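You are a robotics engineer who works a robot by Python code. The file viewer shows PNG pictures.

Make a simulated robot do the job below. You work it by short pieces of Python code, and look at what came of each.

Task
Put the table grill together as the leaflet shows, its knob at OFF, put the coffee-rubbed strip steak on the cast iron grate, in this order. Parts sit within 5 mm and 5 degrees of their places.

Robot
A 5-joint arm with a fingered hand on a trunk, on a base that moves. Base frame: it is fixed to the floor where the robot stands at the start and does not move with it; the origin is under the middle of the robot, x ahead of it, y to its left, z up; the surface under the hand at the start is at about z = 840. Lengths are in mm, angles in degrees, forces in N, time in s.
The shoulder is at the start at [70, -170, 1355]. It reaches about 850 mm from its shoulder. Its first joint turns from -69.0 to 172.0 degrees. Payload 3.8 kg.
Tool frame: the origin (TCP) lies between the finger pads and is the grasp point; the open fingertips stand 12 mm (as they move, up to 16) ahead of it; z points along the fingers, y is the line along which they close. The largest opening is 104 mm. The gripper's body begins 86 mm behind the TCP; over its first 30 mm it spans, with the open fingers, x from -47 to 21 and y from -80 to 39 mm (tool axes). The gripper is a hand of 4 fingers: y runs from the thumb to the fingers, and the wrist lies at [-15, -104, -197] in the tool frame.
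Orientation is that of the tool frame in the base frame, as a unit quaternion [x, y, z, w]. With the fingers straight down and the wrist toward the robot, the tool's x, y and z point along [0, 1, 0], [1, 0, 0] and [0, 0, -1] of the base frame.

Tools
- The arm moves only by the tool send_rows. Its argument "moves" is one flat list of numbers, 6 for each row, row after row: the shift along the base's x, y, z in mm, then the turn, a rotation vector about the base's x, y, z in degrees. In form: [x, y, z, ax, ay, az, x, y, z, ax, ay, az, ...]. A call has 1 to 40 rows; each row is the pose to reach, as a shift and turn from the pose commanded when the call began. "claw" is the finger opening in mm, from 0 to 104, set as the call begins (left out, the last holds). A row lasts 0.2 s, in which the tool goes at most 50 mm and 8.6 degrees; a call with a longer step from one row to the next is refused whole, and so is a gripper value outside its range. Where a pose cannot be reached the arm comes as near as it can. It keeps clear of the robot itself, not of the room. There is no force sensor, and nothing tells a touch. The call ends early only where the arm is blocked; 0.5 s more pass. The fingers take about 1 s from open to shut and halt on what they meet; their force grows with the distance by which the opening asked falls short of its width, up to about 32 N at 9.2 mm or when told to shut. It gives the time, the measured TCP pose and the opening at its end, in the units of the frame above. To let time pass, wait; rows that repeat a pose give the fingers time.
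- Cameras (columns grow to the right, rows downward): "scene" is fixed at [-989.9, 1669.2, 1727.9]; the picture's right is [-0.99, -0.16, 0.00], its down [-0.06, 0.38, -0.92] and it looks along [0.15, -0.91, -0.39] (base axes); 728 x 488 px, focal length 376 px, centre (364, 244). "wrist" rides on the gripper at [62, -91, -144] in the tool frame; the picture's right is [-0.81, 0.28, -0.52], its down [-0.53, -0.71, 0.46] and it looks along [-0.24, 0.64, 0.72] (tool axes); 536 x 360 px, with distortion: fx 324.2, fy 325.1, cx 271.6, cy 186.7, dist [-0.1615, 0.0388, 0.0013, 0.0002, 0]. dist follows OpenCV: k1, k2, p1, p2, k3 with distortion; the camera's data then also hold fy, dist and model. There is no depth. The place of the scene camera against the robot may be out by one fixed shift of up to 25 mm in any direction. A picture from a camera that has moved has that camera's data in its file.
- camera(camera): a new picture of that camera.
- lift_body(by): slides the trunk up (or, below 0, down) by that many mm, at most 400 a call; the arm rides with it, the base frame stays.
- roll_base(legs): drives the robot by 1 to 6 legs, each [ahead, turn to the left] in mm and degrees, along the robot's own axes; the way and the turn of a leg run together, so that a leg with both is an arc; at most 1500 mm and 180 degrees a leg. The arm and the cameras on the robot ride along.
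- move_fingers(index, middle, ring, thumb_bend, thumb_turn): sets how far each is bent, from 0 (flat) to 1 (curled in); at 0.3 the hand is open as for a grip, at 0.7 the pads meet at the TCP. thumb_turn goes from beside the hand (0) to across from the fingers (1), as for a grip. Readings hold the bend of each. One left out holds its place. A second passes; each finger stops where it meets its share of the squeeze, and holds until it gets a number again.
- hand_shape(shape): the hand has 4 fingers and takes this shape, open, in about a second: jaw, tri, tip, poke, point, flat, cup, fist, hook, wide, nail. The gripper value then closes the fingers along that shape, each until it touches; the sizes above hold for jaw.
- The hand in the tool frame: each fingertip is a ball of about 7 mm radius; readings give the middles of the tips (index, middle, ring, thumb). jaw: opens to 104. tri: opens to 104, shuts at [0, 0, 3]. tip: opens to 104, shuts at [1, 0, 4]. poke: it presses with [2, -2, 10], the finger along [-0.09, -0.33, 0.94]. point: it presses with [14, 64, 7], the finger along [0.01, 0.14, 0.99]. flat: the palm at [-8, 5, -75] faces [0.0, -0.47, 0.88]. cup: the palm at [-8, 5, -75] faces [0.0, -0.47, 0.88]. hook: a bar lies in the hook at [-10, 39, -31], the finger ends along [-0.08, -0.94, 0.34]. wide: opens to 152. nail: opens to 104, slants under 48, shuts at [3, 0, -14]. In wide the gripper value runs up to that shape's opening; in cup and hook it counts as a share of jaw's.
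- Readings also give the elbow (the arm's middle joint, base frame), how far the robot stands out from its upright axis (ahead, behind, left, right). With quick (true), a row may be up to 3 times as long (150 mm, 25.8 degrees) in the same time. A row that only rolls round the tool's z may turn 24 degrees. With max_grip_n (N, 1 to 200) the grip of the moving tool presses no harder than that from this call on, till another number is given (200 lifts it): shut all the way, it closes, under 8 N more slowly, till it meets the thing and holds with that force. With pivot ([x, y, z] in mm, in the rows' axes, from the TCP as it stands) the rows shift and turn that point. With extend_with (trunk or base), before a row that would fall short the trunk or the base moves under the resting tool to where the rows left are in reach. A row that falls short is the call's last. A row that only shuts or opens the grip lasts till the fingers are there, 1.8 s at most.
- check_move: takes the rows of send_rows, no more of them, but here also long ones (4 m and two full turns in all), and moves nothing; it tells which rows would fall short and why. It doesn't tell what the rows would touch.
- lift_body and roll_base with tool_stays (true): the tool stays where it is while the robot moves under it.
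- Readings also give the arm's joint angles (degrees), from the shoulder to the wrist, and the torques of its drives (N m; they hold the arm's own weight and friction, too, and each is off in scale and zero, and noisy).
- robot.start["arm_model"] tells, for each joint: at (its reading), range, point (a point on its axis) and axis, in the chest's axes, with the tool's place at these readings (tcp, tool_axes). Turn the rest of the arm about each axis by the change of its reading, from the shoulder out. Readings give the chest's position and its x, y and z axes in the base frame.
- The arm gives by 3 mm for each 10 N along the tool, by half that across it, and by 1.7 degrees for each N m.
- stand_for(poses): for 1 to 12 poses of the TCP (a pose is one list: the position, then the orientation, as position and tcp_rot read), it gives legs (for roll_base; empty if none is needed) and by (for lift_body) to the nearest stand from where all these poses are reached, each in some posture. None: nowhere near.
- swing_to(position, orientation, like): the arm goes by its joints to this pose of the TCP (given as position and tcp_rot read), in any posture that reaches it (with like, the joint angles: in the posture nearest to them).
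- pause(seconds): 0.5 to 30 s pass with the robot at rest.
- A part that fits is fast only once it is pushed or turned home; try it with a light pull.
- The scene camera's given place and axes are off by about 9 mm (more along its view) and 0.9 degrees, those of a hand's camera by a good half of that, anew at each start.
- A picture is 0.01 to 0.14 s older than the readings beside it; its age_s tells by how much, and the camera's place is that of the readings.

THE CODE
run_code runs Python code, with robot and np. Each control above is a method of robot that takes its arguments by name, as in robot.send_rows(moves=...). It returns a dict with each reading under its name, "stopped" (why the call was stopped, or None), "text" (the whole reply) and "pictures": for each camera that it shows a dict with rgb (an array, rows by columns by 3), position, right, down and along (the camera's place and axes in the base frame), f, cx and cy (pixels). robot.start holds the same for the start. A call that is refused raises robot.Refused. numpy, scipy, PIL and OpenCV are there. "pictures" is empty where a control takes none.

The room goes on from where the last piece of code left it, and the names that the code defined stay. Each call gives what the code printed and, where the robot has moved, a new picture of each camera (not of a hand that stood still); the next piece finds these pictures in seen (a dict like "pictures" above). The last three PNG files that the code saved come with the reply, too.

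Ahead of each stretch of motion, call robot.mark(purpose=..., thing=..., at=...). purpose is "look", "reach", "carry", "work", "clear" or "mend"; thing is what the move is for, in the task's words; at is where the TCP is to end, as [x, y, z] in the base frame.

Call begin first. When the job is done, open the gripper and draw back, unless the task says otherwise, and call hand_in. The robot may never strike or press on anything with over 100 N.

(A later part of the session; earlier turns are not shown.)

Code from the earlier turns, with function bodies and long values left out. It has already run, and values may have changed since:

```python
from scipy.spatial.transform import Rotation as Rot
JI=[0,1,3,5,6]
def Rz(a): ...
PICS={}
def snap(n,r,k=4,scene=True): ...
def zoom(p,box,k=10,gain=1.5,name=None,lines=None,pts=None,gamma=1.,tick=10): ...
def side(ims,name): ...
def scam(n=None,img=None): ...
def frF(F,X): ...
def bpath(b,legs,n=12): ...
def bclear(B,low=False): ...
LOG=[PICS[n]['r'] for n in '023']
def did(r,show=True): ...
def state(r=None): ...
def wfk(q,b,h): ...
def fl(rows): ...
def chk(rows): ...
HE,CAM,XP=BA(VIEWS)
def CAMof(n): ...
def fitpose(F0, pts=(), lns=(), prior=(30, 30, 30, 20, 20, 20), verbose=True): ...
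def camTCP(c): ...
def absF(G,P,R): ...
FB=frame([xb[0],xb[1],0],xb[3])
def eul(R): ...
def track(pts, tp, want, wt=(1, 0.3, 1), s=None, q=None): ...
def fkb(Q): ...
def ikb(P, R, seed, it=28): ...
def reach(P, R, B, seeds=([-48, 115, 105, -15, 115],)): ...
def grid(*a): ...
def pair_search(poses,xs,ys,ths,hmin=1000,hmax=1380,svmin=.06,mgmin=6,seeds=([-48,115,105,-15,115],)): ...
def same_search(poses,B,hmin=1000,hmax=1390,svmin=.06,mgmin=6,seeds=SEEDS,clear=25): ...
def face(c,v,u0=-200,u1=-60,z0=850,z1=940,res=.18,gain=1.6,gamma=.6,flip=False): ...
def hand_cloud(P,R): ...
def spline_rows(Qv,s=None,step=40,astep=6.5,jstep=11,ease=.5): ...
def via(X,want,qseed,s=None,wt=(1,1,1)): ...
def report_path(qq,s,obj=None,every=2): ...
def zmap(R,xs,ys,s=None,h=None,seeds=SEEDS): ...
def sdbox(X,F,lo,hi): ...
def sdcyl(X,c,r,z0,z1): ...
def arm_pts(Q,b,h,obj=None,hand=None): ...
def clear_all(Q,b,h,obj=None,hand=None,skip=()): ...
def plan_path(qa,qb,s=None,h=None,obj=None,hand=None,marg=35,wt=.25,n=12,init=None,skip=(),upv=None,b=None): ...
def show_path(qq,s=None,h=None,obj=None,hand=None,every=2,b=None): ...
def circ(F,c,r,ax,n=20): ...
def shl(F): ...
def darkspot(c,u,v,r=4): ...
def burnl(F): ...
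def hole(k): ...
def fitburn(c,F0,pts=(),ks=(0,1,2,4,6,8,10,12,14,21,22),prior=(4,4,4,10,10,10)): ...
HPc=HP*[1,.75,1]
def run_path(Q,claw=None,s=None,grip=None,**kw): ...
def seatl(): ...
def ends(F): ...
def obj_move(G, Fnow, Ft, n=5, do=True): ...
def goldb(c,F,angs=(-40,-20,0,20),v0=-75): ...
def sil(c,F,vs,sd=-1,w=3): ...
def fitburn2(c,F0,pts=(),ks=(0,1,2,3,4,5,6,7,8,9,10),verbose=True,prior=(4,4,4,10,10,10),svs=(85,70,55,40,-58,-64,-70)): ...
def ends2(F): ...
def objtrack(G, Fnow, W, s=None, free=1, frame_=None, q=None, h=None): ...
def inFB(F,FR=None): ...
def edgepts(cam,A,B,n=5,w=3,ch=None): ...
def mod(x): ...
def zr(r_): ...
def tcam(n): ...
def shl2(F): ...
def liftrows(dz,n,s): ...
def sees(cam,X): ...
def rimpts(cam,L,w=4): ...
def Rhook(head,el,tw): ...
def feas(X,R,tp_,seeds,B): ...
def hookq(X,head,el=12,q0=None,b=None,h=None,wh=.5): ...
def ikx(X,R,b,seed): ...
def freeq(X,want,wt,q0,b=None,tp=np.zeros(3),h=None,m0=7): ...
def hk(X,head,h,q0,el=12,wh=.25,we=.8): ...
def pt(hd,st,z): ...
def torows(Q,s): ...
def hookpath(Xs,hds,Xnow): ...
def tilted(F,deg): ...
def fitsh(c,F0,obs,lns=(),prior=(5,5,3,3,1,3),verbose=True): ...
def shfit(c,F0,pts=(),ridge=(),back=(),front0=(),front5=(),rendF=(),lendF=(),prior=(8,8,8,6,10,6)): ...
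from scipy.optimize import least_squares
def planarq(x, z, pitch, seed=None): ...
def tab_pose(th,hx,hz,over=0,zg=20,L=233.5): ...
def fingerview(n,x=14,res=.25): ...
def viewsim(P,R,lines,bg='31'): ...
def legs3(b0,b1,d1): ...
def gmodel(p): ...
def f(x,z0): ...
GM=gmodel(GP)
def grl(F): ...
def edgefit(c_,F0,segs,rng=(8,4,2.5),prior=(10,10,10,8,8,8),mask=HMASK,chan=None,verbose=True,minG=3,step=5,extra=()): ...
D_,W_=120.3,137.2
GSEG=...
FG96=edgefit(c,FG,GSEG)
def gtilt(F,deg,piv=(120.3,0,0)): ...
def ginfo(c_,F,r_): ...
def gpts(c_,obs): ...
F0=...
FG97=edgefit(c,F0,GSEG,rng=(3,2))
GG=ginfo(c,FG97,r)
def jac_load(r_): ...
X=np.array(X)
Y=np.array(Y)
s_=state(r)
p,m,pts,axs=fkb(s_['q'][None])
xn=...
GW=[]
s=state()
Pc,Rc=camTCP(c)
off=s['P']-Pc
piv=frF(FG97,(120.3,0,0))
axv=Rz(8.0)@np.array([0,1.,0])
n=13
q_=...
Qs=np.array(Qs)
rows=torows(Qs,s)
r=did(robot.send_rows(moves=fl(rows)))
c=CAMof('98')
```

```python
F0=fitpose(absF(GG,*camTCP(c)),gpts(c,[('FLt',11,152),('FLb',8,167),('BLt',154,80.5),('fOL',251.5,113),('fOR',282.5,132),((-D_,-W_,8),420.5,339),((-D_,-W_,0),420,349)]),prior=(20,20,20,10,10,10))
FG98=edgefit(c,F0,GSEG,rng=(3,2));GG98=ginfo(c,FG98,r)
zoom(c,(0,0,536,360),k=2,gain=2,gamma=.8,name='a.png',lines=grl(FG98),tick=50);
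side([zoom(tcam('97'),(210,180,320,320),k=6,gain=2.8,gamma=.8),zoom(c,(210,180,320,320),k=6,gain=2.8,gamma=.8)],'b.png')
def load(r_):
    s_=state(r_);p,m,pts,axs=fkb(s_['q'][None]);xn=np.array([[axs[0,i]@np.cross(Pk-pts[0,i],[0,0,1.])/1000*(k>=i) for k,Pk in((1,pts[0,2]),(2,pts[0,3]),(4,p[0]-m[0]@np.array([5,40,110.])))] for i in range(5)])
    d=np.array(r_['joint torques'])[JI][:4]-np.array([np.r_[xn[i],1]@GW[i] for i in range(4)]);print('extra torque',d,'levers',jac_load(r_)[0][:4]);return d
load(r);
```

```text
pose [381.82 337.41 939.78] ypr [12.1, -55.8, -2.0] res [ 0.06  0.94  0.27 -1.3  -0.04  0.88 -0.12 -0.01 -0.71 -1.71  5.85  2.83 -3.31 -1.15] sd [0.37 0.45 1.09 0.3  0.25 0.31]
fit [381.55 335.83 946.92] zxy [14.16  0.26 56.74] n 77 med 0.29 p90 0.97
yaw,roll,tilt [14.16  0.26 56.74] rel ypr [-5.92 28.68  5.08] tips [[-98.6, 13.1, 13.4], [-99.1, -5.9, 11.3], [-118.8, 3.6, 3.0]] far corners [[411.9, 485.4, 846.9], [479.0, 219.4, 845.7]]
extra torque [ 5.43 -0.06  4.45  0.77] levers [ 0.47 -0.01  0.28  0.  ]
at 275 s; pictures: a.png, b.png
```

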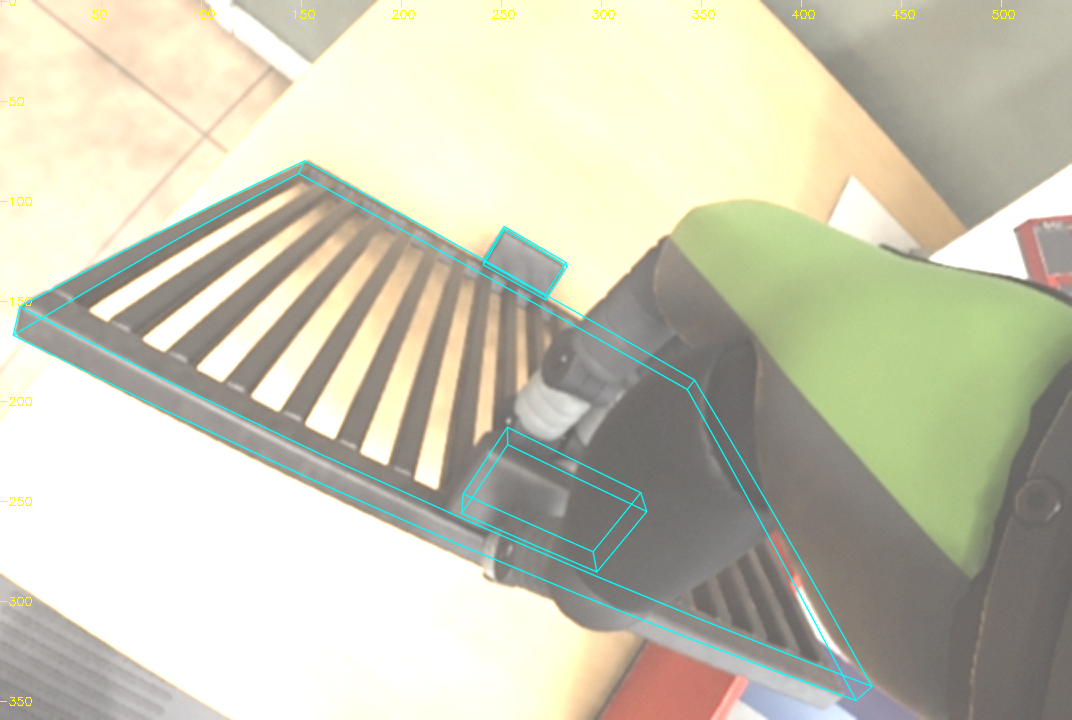

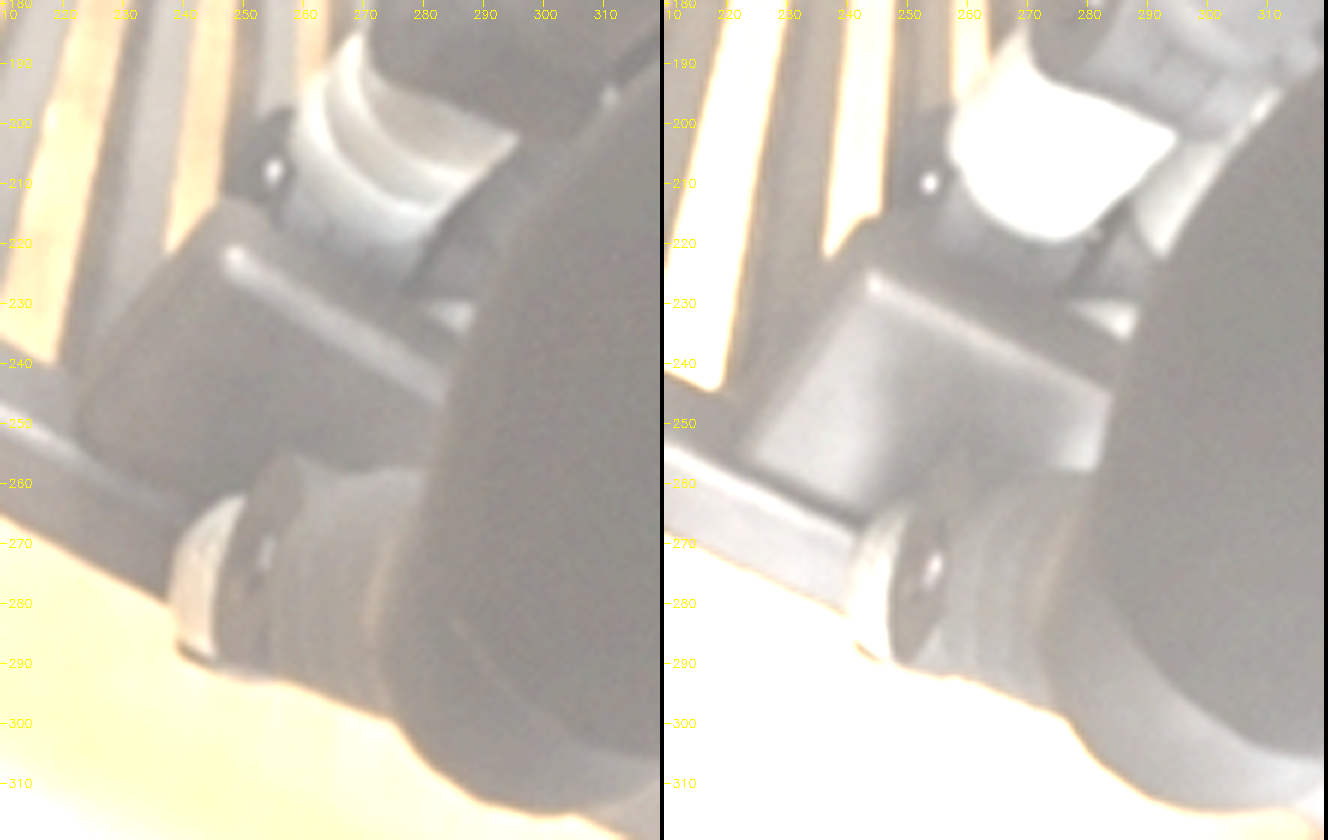

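```python
a=zoom(c,(310,260,440,360),k=7,gain=3,gamma=.8);b=zoom(c,(0,135,50,185),k=7,gain=2.2,gamma=.8);d=zoom(c,(130,70,180,120),k=7,gain=2,gamma=.8);side([a,np.vstack([b,d])],'a.png')
```

```text
at 275 s; pictures: a.png
```

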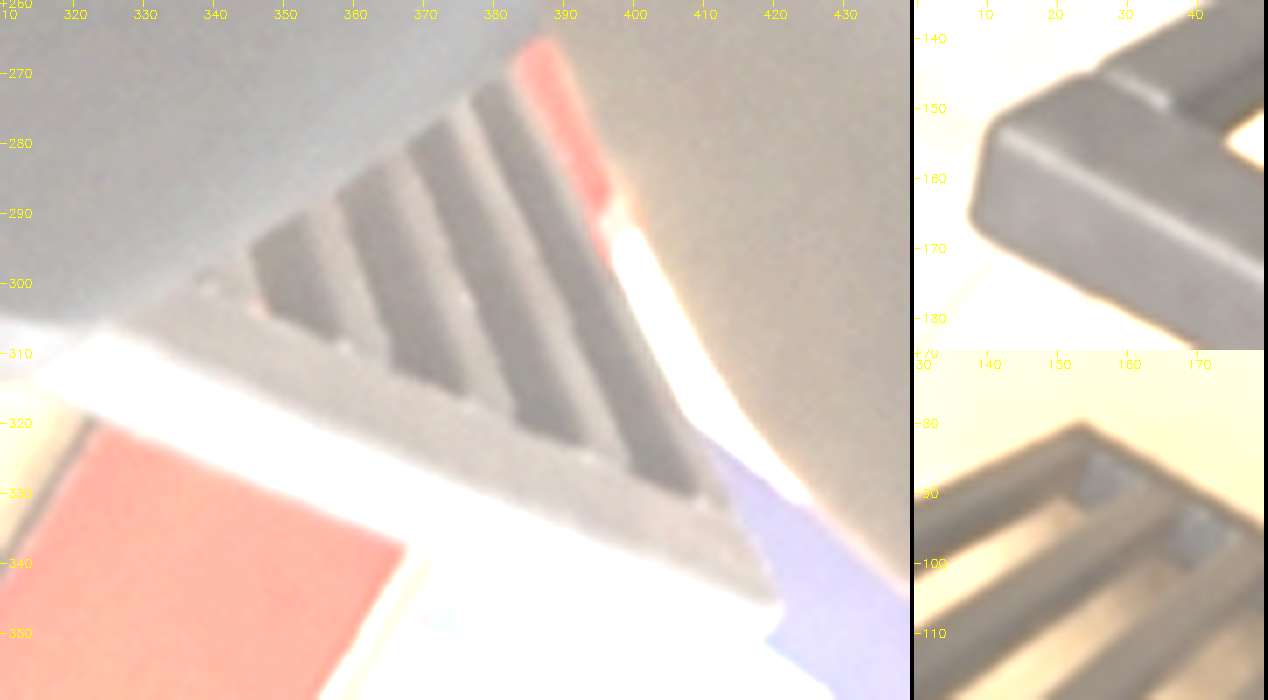

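```python
FRt=(-D_,-W_,8);FRb=(-D_,-W_,0)
def gfit(c_,F0,obs,lns=(),prior=(20,20,20,10,10,10)): return fitpose(F0,gpts(c_,obs),[(c_,A,B,u,v,.7) for A,B,u,v in lns],prior=prior)
NB=((-D_,W_,0),(-D_,-W_,0));RT=((-D_,-W_,8.5),(D_,-W_,8.5));FTp=((D_,W_,8),(D_,-W_,8))
FG98=gfit(c,FG98,[('FLt',10.3,151.8),('FLb',7.2,167),('BLt',153.7,79.5),('fOL',251.5,113),('fOR',282.5,132),(FRt,421.8,346.8),('nTL',242.8,226),('nBL',222.5,256)],[NB+(323.5,319.7),NB+(367.5,337.3),NB+(238,281.3),RT+(383,269),RT+(407,318)])
GG98=ginfo(c,FG98,r)
zoom(c,(0,0,536,360),k=2,gain=2,gamma=.8,name='a.png',lines=grl(FG98),tick=50);
c97=CAM['97'];FG97=gfit(c97,FG97,[('FLt',15.5,133.5),('FLb',11.7,146.5),('BLt',160.5,74),('fOL',254.5,114.5),('fOR',284,134),('nTL',246.5,221.5),('nBL',222,251)],[NB+(237.5,280.5)]);ginfo(c97,FG97,PICS['97']['r']);
```

```text
pose [379.67 336.52 940.99] ypr [13.2, -55.6, 0.7] res [ 0.31  1.13  0.04 -1.25  0.23 -1.13 -0.03  0.81 -1.18  0.26 -0.58  1.73  0.6  -0.34 -2.31  2.04  1.44  0.83  0.06 -0.57 -0.61] sd [0.28 0.25 0.42 0.14 0.16 0.14]
yaw,roll,tilt [12.6  0.4 55.6] rel ypr [-4.38 27.65  3.41] tips [[-102.4, 11.1, 19.8], [-102.7, -7.9, 18.1], [-122.7, 1.1, 10.1]] far corners [[415.9, 485.9, 842.7], [475.8, 218.1, 840.8]]
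pose [327.02 328.46 859.28] ypr [9.8, -8.5, 0.0] res [ 0.48 -0.2  -0.47  0.32 -0.72 -0.62  0.9  -0.02  0.02  1.02 -0.06 -0.18 -0.96  2.15  3.02] sd [0.49 0.34 0.51 0.24 0.16 0.16]
yaw,roll,tilt [9.76 0.01 8.5 ] rel ypr [-1.62 28.16 -0.3 ] tips [[-102.4, 10.7, 17.6], [-103.9, -7.9, 17.3], [-123.2, 1.1, 8.1]] far corners [[421.0, 483.8, 841.5], [467.5, 213.4, 841.5]]
at 275 s; pictures: a.png
```

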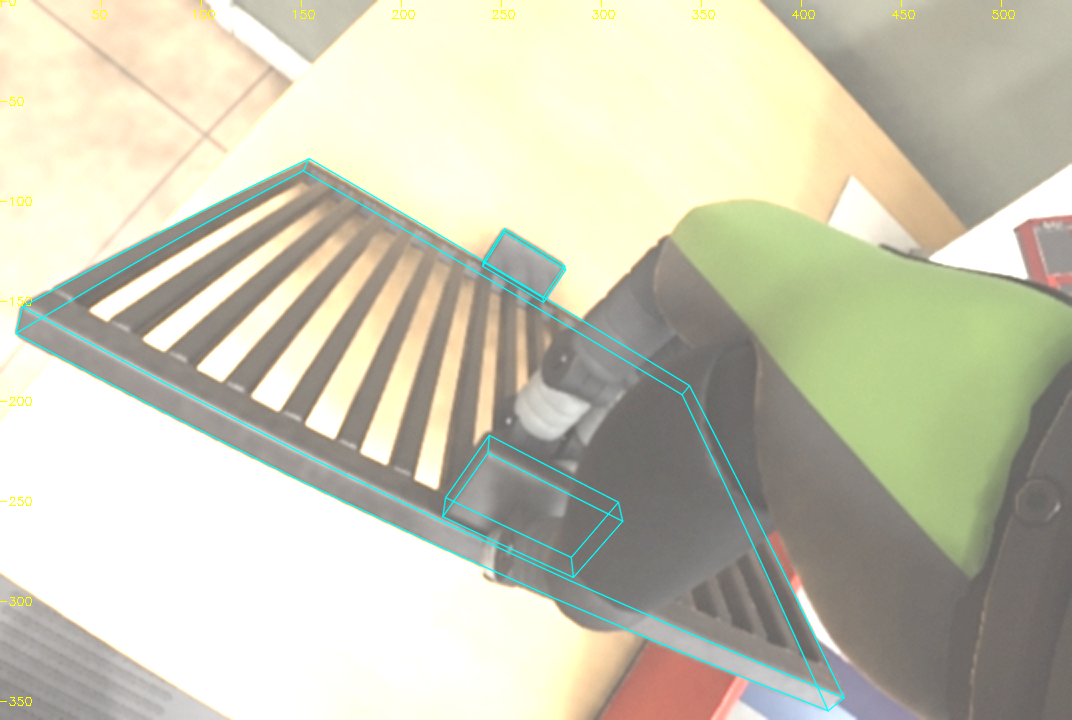

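```python
s=state();fw=Rz(s['b'][2])@np.array([1.,0,0])
Qs=track([s['P']+fw*12*t+[0,0,30*t] for t in(.1,.3,.55,.8,1)],np.zeros(3),eul(s['R']),wt=(1,1,1),s=s);print(Qs[-1])
r=did(robot.send_rows(moves=fl(torows(Qs,s))));zr(r);load(r)
snap('99',r);c=CAMof('99');zoom(c,(0,0,536,360),k=2,gain=2,gamma=.8,name='a.png',lines=grl(absF(GG98,*camTCP(c))),tick=50);
```

```text
[  32.35    0.1    81.76 -104.81   -0.81]
None t 276.0 P [347.5, 329.4, 1073.9] w 0.4 q [32.4, 0.0, 81.6, -105.0, -0.8] base [-223.0, 410.6, 7.8] h 1480.1 ypr [8.7, -28.0, -0.1]
q [  32.4    0.    81.6 -105.    -0.8] h 1480.1 z 1073.9 fk z-h -405.7 torq [21.01  0.89 10.73  0.81  0.07] tips [[11.0, 8.0, 4.6], [-8.9, 8.0, 4.9], [-25.7, -3.7, -66.1], [-1.5, -14.4, 1.8]] 0.4
extra torque [6.6  0.33 4.85 0.67] levers [ 0.48 -0.01  0.27 -0.  ]
at 276 s; pictures: scene, wrist, a.png
```

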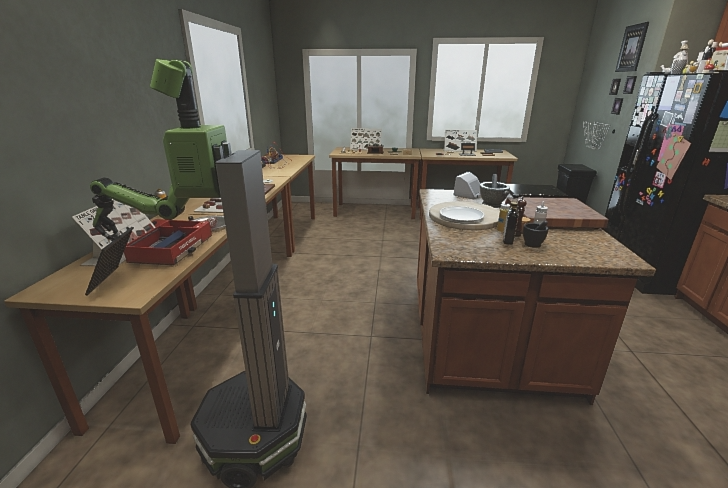

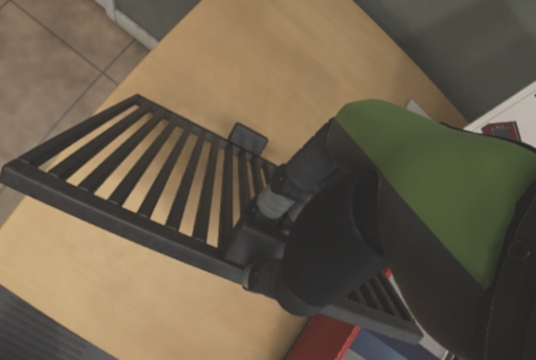

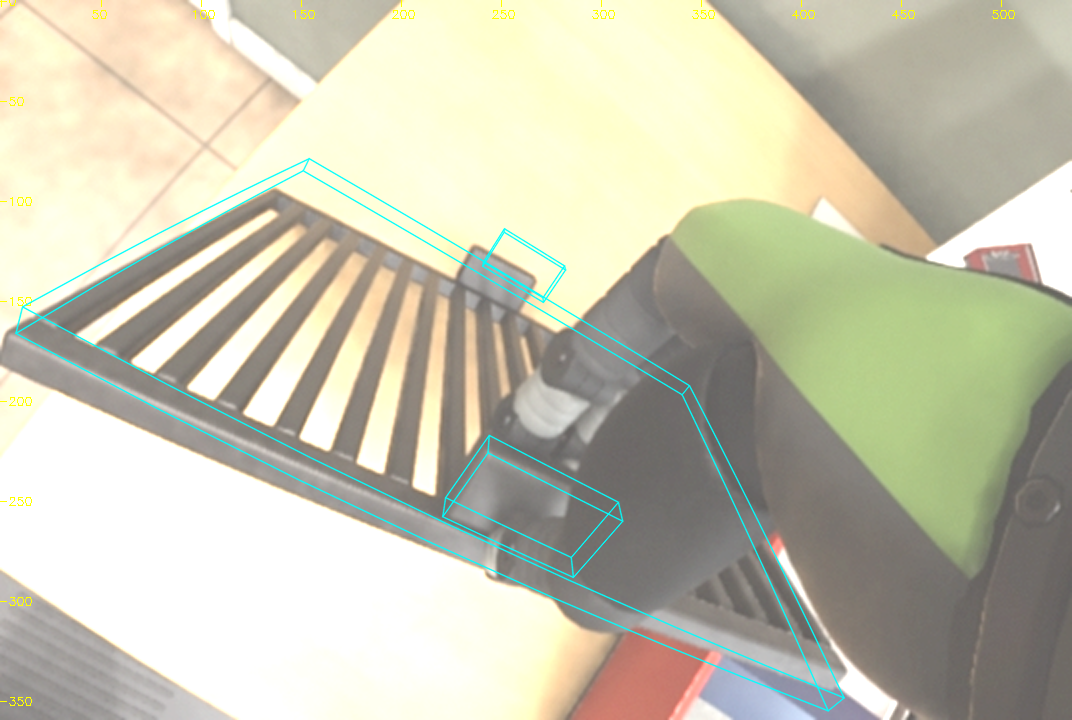

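```python
FG99=gfit(c,absF(GG98,*camTCP(c)),[('FLt',3,166),('FLb',-.5,181),('BLt',137.5,93.5),('fOL',236,122),('fOR',268,139),('nTL',240.5,228),('nBL',222,260)],[NB+(360,326),NB+(238,283),RT+(385,277)])
GG99=ginfo(c,FG99,r)
zoom(c,(0,0,536,360),k=2,gain=2,gamma=.8,name='a.png',lines=grl(FG99),tick=50);
side([zoom(tcam('98'),(210,180,320,320),k=6,gain=2.6,gamma=.8),zoom(c,(210,180,320,320),k=6,gain=2.6,gamma=.8)],'b.png')
```

```text
pose [382.98 340.79 965.34] ypr [18.0, -59.8, 2.6] res [-0.    1.07  0.28 -0.28 -0.08 -0.8   0.58  0.52 -1.04  0.07  1.4  -2.1  -1.83  0.57 -1.01  0.22 -0.53] sd [0.28 0.3  0.57 0.16 0.17 0.15]
yaw,roll,tilt [15.75  1.3  59.82] rel ypr [-8.13 31.47  6.3 ] tips [[-102.2, 11.6, 22.3], [-103.7, -8.1, 20.2], [-123.6, 1.8, 11.8]] far corners [[403.3, 491.5, 864.5], [477.8, 227.5, 858.3]]
at 276 s; pictures: a.png, b.png
```

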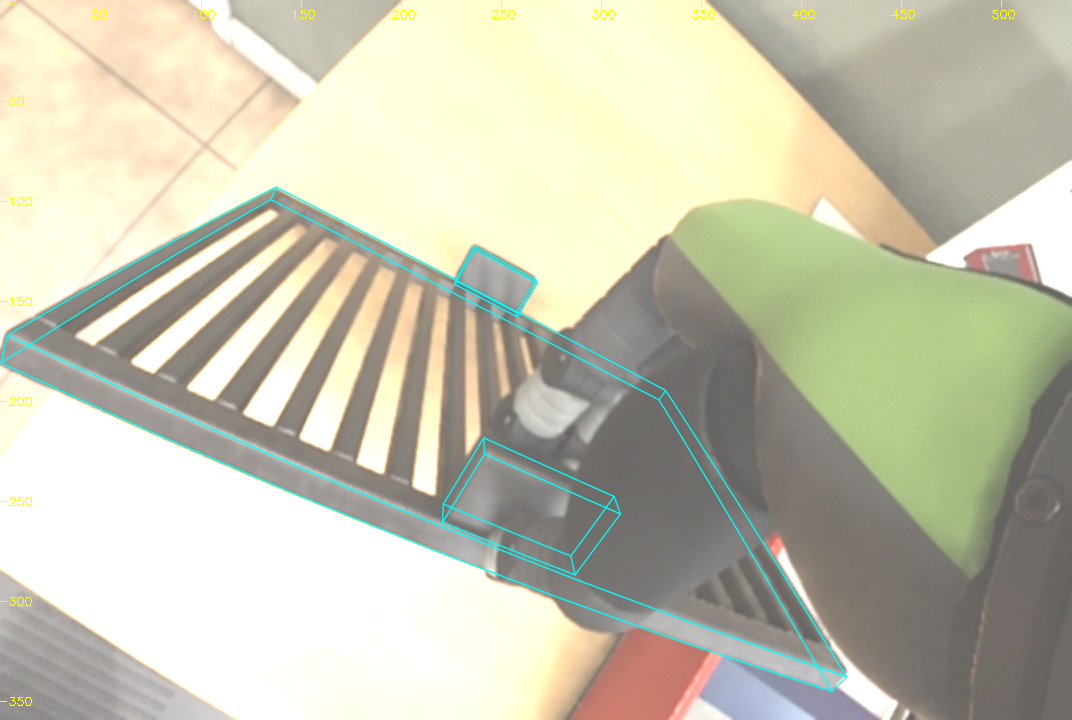

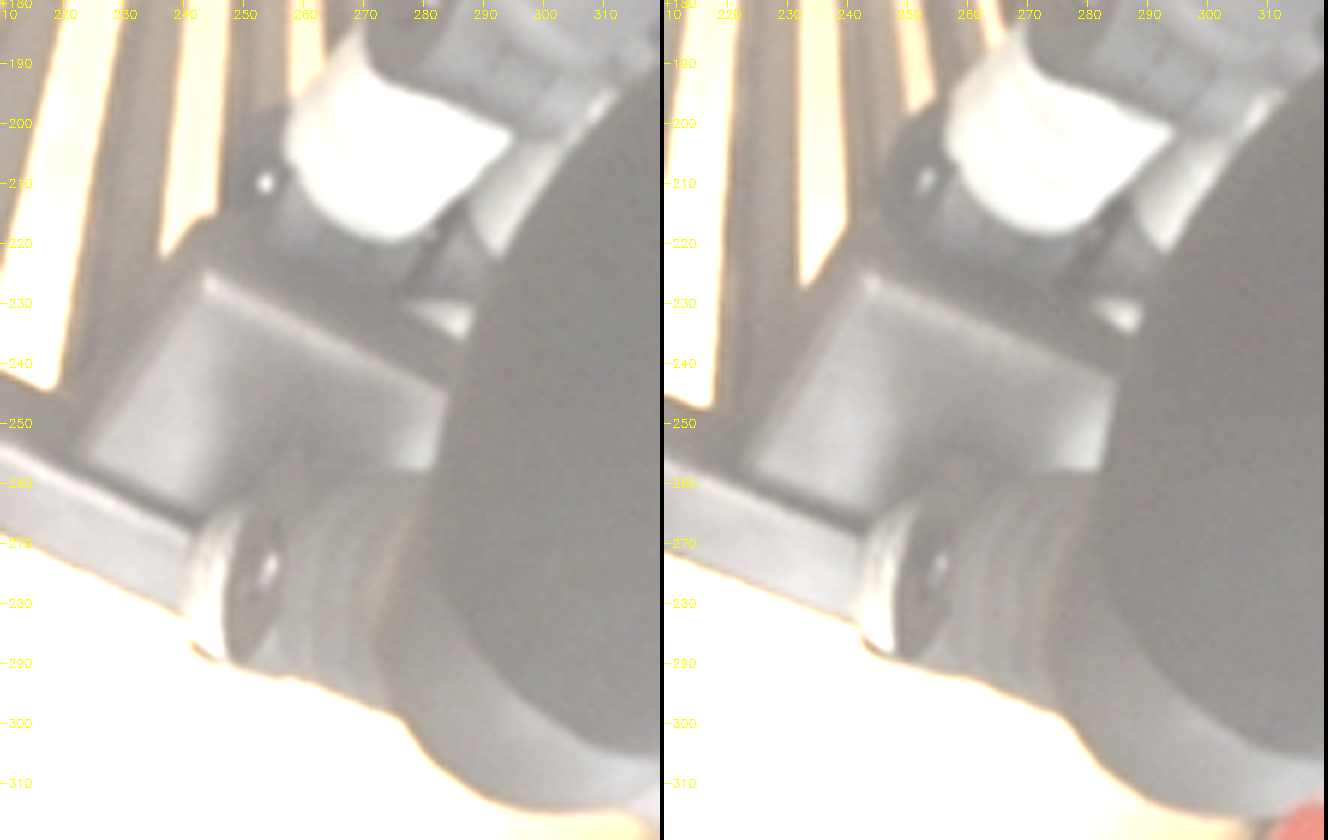

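```python
s=state();xc=(Rz(-s['b'][2])@(s['p']-np.r_[s['b'][:2],0]))[0];print(xc,s['p'][2],s['h'])
Qs=[];q_=s['q'];n=12
for i in range(1,n+1):
    t=i/n;t=t-.6*np.sin(2*np.pi*t)/(2*np.pi);tp=min(1,t*1.25);tp=tp*(1.25-.25*tp)
    q_,y,e=planarq(xc+(632-xc)*(t*(1.5-.5*t)),s['p'][2]+(1188-s['p'][2])*t-s['h'],-28-13*tp,seed=q_);Qs.append(q_);print(q_.round(1),round(y,1),round(e,2))
Qs=np.array(Qs);Qs[:,1]=s['q'][1];Qs[:,4]=s['q'][4]
p,m=wfk(Qs[-1],s['b'],s['h']);Fe=absF(GG99,p,m);print(inFB(Fe),frF(Fe,[(D_,W_,0),(D_,-W_,0),(118,0,32)]))
rows=torows(Qs,s);chk(rows)
b2=np.r_[(frF(FB,(0,-146.8,0))+Rz(2.41)@np.array([-690,154.3,0]))[:2],2.41];print(b2)
L=legs3(s['b'],b2,0);print(L)
B=bpath(s['b'],L,8);gp=frF(GG99,np.array([(u,v,z) for u in(-120,0,120) for v in np.linspace(-137,137,7) for z in(0,8)]+[(118,v,32) for v in(-21,21)]))
for b_ in B[::2]:
    d,p,m=clear_all(Qs[-1:],b_,s['h'],gp,HPc);print(b_.round(),bclear(b_[None]).round(),p.round(),{k:int(v[0]) for k,v in d.items() if v[0]<200})
```

```text
547.2585865431124 1074.436150951194 1480.1
[  33.8   -0.    79.9 -105.5    0. ] -154.3 0.0
[  35.8   -0.    77.5 -106.     0. ] -154.3 0.0
[  38.6   -0.    74.  -106.6    0. ] -154.3 0.0
[  42.4   -0.    69.  -107.2    0. ] -154.3 0.0
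[  47.    -0.    62.7 -107.5    0. ] -154.3 0.0
[  52.    -0.    55.5 -107.4    0. ] -154.3 0.0
[  57.2   -0.    47.8 -106.7    0. ] -154.3 0.0
[  62.    -0.    40.2 -105.5    0. ] -154.3 0.0
[  65.4   -0.    35.1 -104.4    0. ] -154.3 0.0
[  67.2   -0.    32.7 -103.9    0. ] -154.2 0.0
[  68.5   -0.    31.2 -103.6    0. ] -154.2 0.0
[  69.4   -0.    30.1 -103.4    0. ] -154.2 0.0
[ -42.97  202.2  1074.63   12.82    3.06   72.67] [[439.81 497.77 967.28]
 [511.8  233.39 952.62]
 [504.78 372.82 971.66]]
every row is in reach
[-195.44  128.51    2.41]
[[0, np.float64(446.30710067238635)], [np.float64(-281.43966232985764), 0], [0, np.float64(-451.7598084576093)]]
[-216.  409.   64.] [84.] [[ 203.  907. 1188.]] {}
[-216.  409.  175.] [84.] [[-833.  616. 1188.]] {}
[-216.  409.  287.] [84.] [[-181. -240. 1188.]] {}
[-216.  409.  398.] [84.] [[ 375.  680. 1188.]] {'table': 128}
[-213.  374.  454.] [86.] [[-105. 1015. 1188.]] {}
[-208.  304.  454.] [100.] [[-100.  945. 1188.]] {}
[-203.  234.  454.] [124.] [[ -95.  875. 1188.]] {}
[-198.  164.  454.] [158.] [[ -90.  805. 1188.]] {}
[-195.  129.  398.] [178.] [[ 399.  392. 1188.]] {'table': 84, 'body': 190, 'leaf': 152}
[-195.  129.  285.] [178.] [[-184. -522. 1188.]] {}
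[-195.  129.  172.] [124.] [[-799.  372. 1188.]] {}
[-195.  129.   59.] [178.] [[ 264.  589. 1188.]] {'table': 103}
at 276 s; pictures: scene, wrist
```

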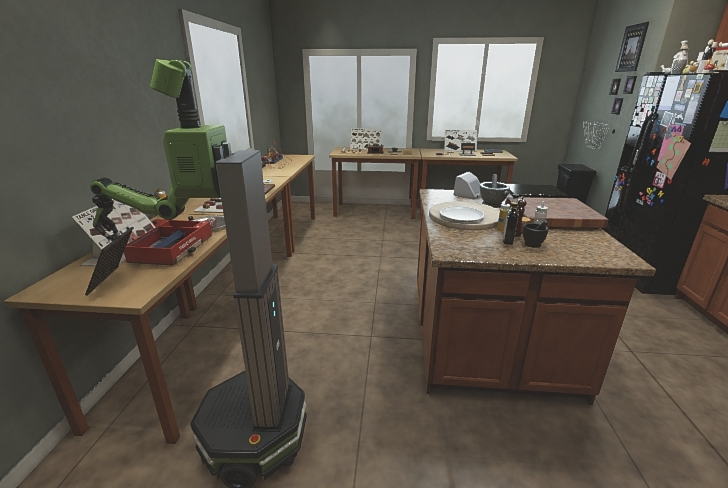

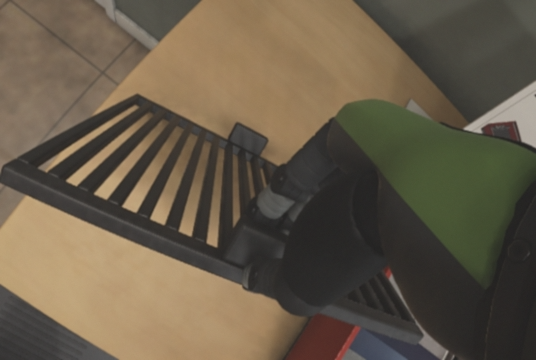

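```python
Qs=[];q_=s['q'];n=12
for i in range(1,n+1):
    t=i/n;t=t-.6*np.sin(2*np.pi*t)/(2*np.pi);tp=min(1,t*1.25);tp=tp*(1.25-.25*tp)
    q_,y,e=planarq(xc+(632-xc)*(t*(1.5-.5*t)),s['p'][2]+(1200-s['p'][2])*t-s['h'],-28-12*tp,seed=q_);Qs.append(q_);assert e<.1
Qs=np.array(Qs);Qs[:,1]=s['q'][1];Qs[:,4]=s['q'][4];print(Qs[:,3].min(),Qs[-1])
r=did(robot.send_rows(moves=fl(torows(Qs,s))));zr(r);load(r)
snap('100',r);c=CAMof('100');zoom(c,(0,0,536,360),k=2,gain=2,gamma=.8,name='a.png',lines=grl(absF(GG99,*camTCP(c))),tick=50)
def tdt(b0,b1):
    d=b1[:2]-b0[:2];a=np.degrees(np.arctan2(d[1],d[0]));w=lambda x:(x+180)%360-180
    return [[0.,float(w(a-b0[2]))],[float(np.linalg.norm(d)),0.],[0.,float(w(b1[2]-a))]]
s=state();L=tdt(s['b'],b2);print(L)
for b_ in bpath(s['b'],L,8):
    d,p,m=clear_all(s['q'][None],b_,s['h'],gp,HPc);print(b_.round(),bclear(b_[None]).round(),p.round(),{k:int(v[0]) for k,v in d.items() if v[0]<200})
```

```text
-108.29852633672276 [  68.18    0.     35.17 -106.35   -0.8 ]
None t 279.6 P [429.2, 340.7, 1200.0] w 0.6 q [67.5, 0.1, 36.8, -107.3, -0.7] base [-223.0, 410.6, 7.8] h 1480.1 ypr [8.6, -40.1, 0.1]
q [  67.5    0.1   36.8 -107.3   -0.7] h 1480.1 z 1200.0 fk z-h -279.3 torq [28.13  1.15  9.86 -0.31 -0.02] tips [[9.4, 6.4, 5.4], [-8.2, 6.8, 5.5], [-25.7, -3.7, -66.1], [0.4, -15.9, 2.6]] 0.6
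extra torque [ 8.25  0.54  3.99 -0.23] levers [ 0.56 -0.01  0.24 -0.05]
[[0.0, -93.77557566704117], [281.5106056367879, 0.0], [0.0, 88.32286788181813]]
[-216.  409.   -4.] [83.] [[ 403.  211. 1201.]] {'table': 98, 'body': 27, 'leaf': 100}
[-216.  409.  -16.] [83.] [[ 349.   90. 1201.]] {'table': 98, 'body': 27, 'leaf': 150}
[-216.  409.  -27.] [83.] [[ 273.  -18. 1201.]] {'table': 98, 'body': 27, 'leaf': 199}
[-216.  409.  -39.] [83.] [[ 176. -108. 1201.]] {'table': 101, 'body': 37}
[-216.  409.  -51.] [83.] [[  62. -177. 1201.]] {'table': 111, 'body': 56}
[-216.  409.  -62.] [83.] [[ -62. -221. 1201.]] {'table': 148, 'body': 159}
[-216.  409.  -74.] [83.] [[-194. -239. 1201.]] {}
[-216.  409.  -86.] [83.] [[-326. -230. 1201.]] {}
[-213.  374.  -86.] [86.] [[-323. -265. 1201.]] {}
[-210.  339.  -86.] [91.] [[-321. -300. 1201.]] {}
[-208.  304.  -86.] [99.] [[-318. -335. 1201.]] {}
[-205.  269.  -86.] [111.] [[-316. -371. 1201.]] {}
[-203.  234.  -86.] [124.] [[-313. -406. 1201.]] {}
[-200.  199.  -86.] [140.] [[-311. -441. 1201.]] {}
[-198.  164.  -86.] [158.] [[-308. -476. 1201.]] {}
[-195.  129.  -86.] [178.] [[-306. -511. 1201.]] {}
[-195.  129.  -75.] [178.] [[-181. -520. 1201.]] {}
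[-195.  129.  -64.] [178.] [[ -57. -506. 1201.]] {'table': 157}
[-195.  129.  -53.] [178.] [[  61. -467. 1201.]] {'table': 112, 'body': 156}
[-195.  129.  -42.] [178.] [[ 171. -407. 1201.]] {'table': 104, 'body': 72}
[-195.  129.  -31.] [178.] [[ 267. -327. 1201.]] {'table': 98, 'body': 39}
[-195.  129.  -20.] [178.] [[ 345. -230. 1201.]] {'table': 98, 'body': 34, 'leaf': 171}
[-195.  129.   -9.] [178.] [[ 404. -120. 1201.]] {'table': 98, 'body': 27, 'leaf': 127}
[-195.  129.    2.] [178.] [[ 441.   -1. 1201.]] {'table': 98, 'body': 29, 'leaf': 86}
at 280 s; pictures: scene, wrist, a.png
```

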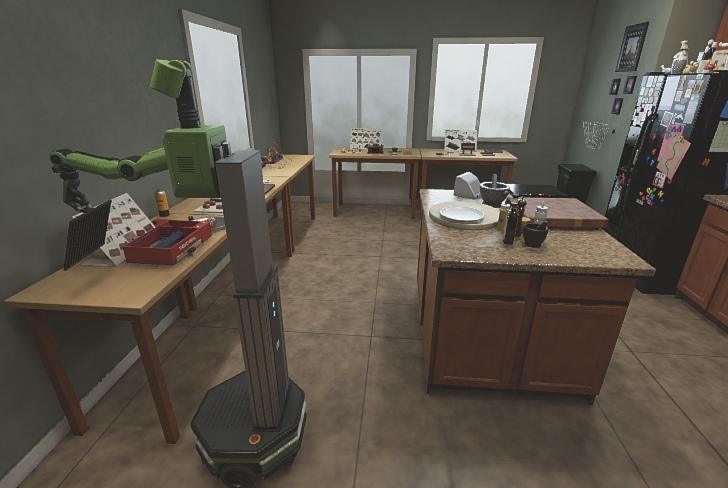

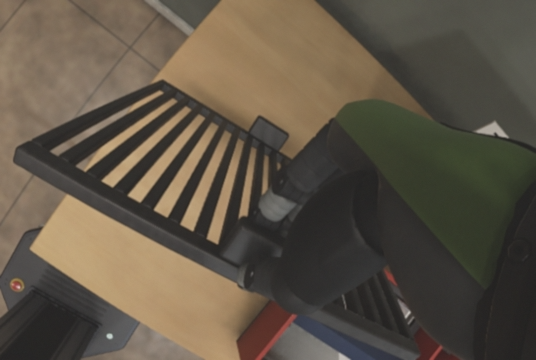

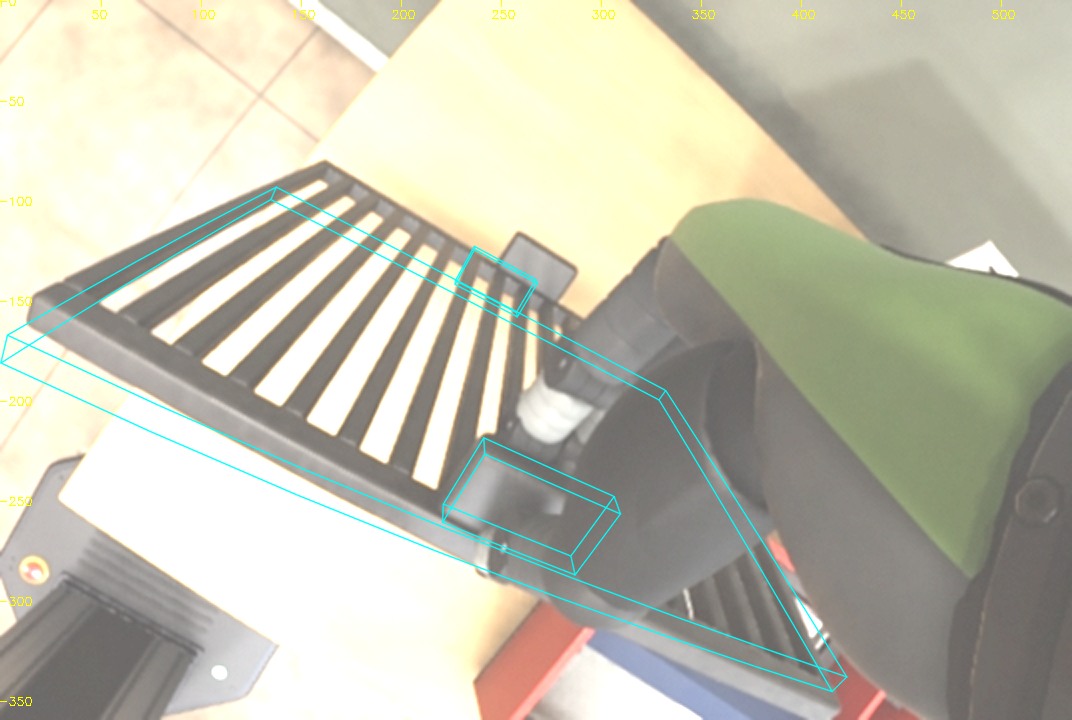

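```python
FG100=gfit(c,absF(GG98,*camTCP(c)),[('FLt',16.5,147.5),('FLb',13,161.5),('BLt',162.5,79.5),('fOL',259,115),('fOR',289,135),('nTL',241.5,226),('nBL',221.5,255),(FRt,420,353)],[NB+(296,314),NB+(238,281),RT+(385,277)])
GG100=ginfo(c,FG100,r)
side([zoom(tcam('98'),(210,180,320,320),k=6,gain=2.6,gamma=.8),zoom(c,(210,180,320,320),k=6,gain=2.6,gamma=.8)],'b.png')
```

```text
pose [ 452.59  343.26 1088.45] ypr [10.8, -67.1, -0.3] res [ 0.63  0.49  0.73 -0.96 -0.1  -0.82 -1.11  0.57 -1.6  -0.55  0.41 -0.48 -2.96  2.09 -0.08  2.19  5.35 -0.93 -2.09] sd [0.32 0.27 0.46 0.16 0.16 0.15]
yaw,roll,tilt [11.07 -0.11 67.11] rel ypr [-2.08 26.92  2.68] tips [[-103.5, 10.7, 19.5], [-103.3, -6.9, 18.8], [-124.7, 2.3, 11.5]] far corners [[472.2, 486.7, 977.4], [524.9, 217.4, 977.9]]
at 280 s; pictures: b.png
```

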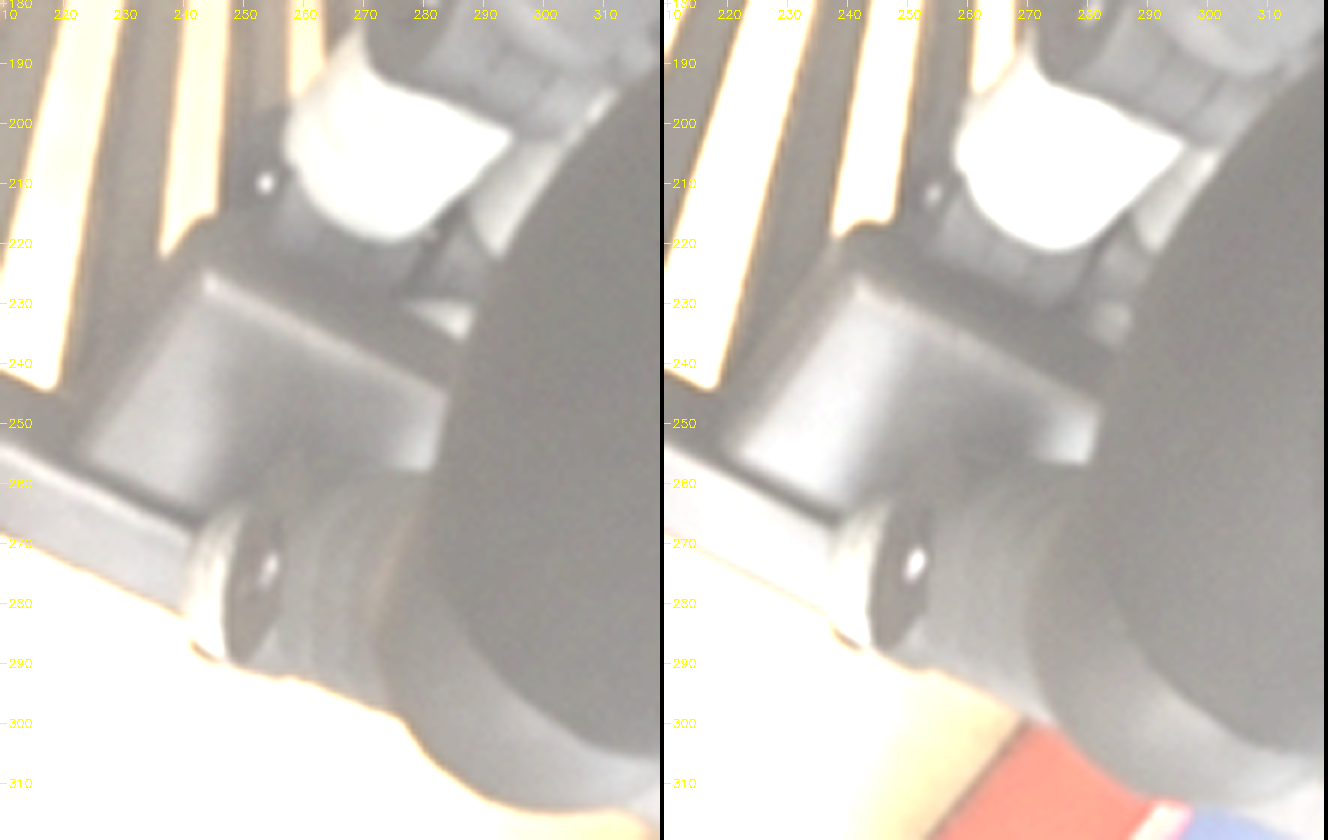

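```python
r=did(robot.roll_base(legs=L));r=did(robot.pause(seconds=.5));zr(r);load(r)
snap('101',r);c=CAMof('101');Fn=absF(GG100,*camTCP(c));print(inFB(Fn))
RIM=[frF(FB,[(-260,0,939.5),(0,0,939.5),(0,-150,939.5)]),frF(FB,[(0,-150,939.5),(0,-398,939.5)]),frF(FB,[(-252,-7.6,939.5),(-130,-7.6,939.5),(-8,-7.6,939.5)]),frF(FB,[(-8,-7.6,939.5),(-8,-286,939.5),(-252,-286,939.5)])]
zoom(c,(0,0,536,360),k=2,gain=2,gamma=.8,name='a.png',lines=grl(Fn)+RIM,tick=50);zoom(scam('101'),(85,150,225,275),k=7,gain=1.7,name='b.png');
```

```text
None t 289.1 P [440.2, 2.4, 1201.2] w 0.4 q [67.2, 0.1, 37.8, -107.8, -0.6] base [-194.9, 138.2, 2.0] h 1481.4 ypr [2.5, -39.9, -0.0]
None t 289.6 P [438.9, 1.1, 1201.5] w 0.4 q [67.0, 0.1, 38.1, -108.0, -0.6] base [-194.9, 138.2, 2.0] h 1481.4 ypr [2.5, -40.0, 0.1]
q [  67.     0.1   38.1 -108.    -0.6] h 1481.4 z 1201.5 fk z-h -278.3 torq [27.55  0.42  9.94 -0.25  0.02] tips [[10.9, 4.6, 5.1], [-9.6, 7.2, 4.7], [-25.7, -3.7, -66.1], [0.1, -14.5, 2.7]] 0.4
extra torque [ 7.72 -0.19  4.08 -0.17] levers [ 0.56 -0.01  0.23 -0.05]
[ -37.61 -146.76 1089.05    2.53   -0.14   66.99]
at 290 s; pictures: scene, wrist, a.png, b.png
```

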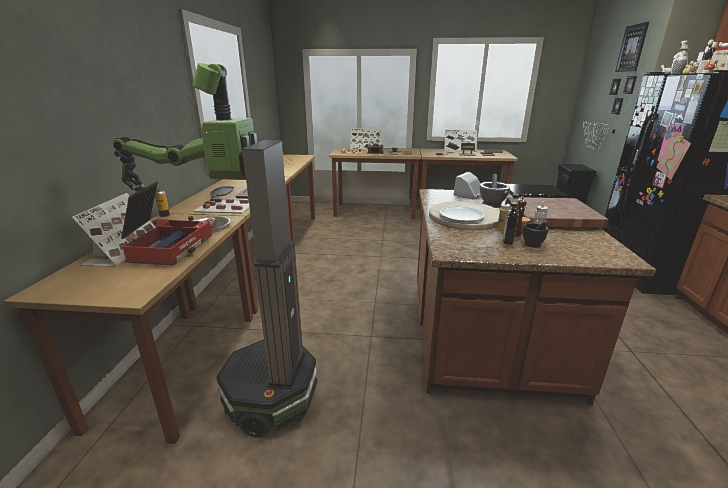

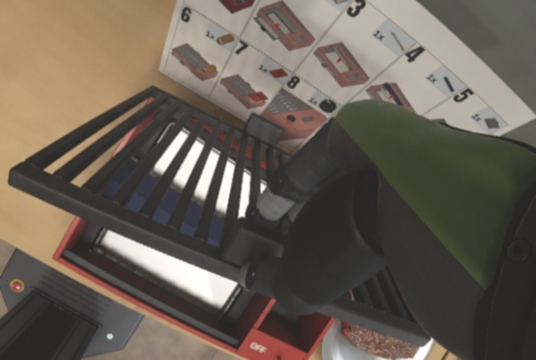

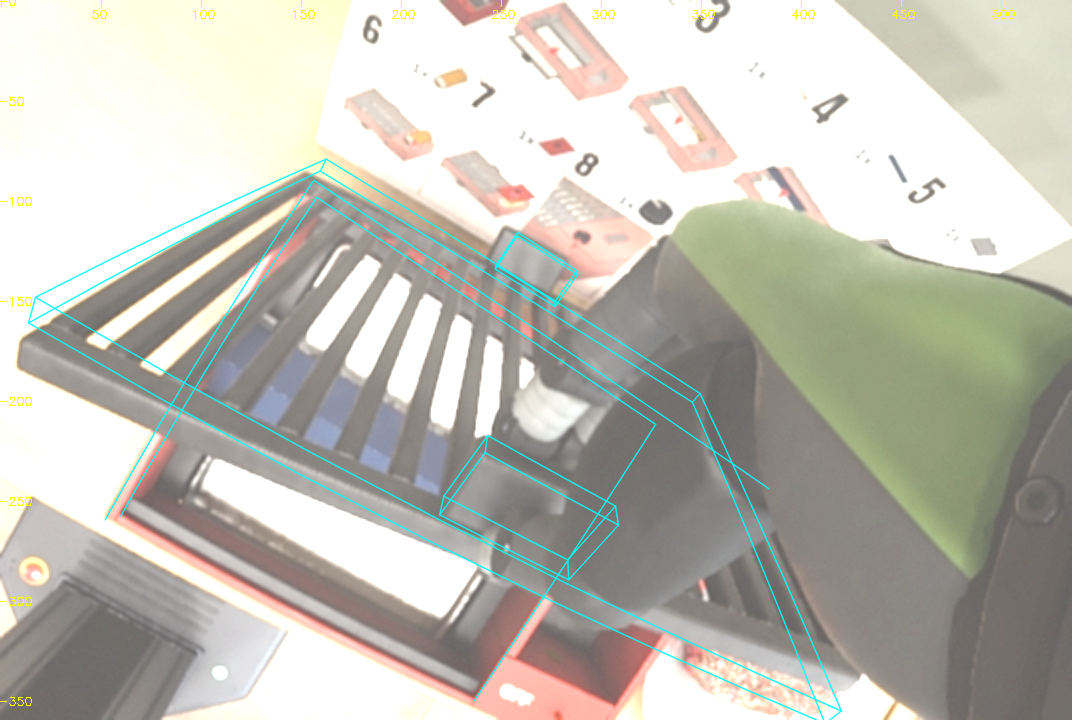

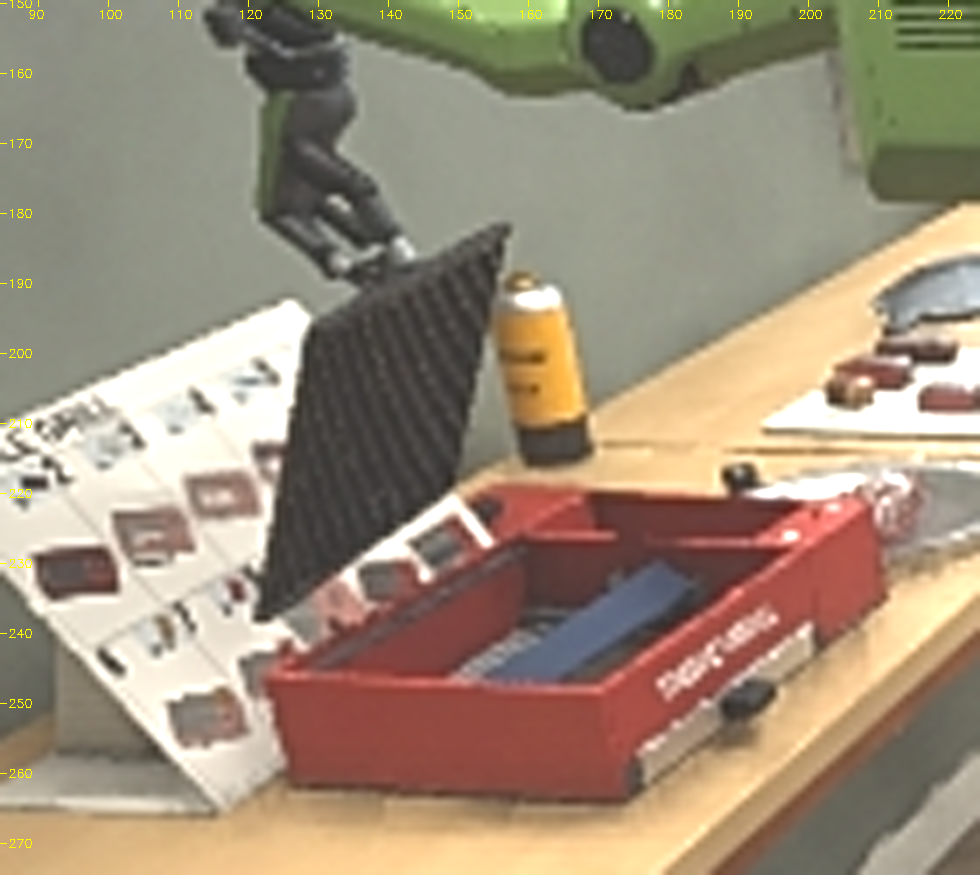

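```python
a=zoom(c,(320,260,450,360),k=6,gain=2.6,gamma=.8);b=zoom(c,(0,150,50,200),k=6,gain=2,gamma=.8);d=zoom(c,(130,70,180,120),k=6,gain=1.8,gamma=.8);side([a,np.vstack([b,d])],'a.png')
side([zoom(c,(235,100,300,160),k=8,gain=2,gamma=.8),zoom(c,(210,195,300,295),k=6,gain=3,gamma=.8)],'b.png')
side([zoom(c,(40,215,120,290),k=7,gain=1.6),zoom(c,(220,290,320,360),k=7,gain=1.6)],'c.png')
```

```text
at 290 s; pictures: a.png, b.png, c.png
```

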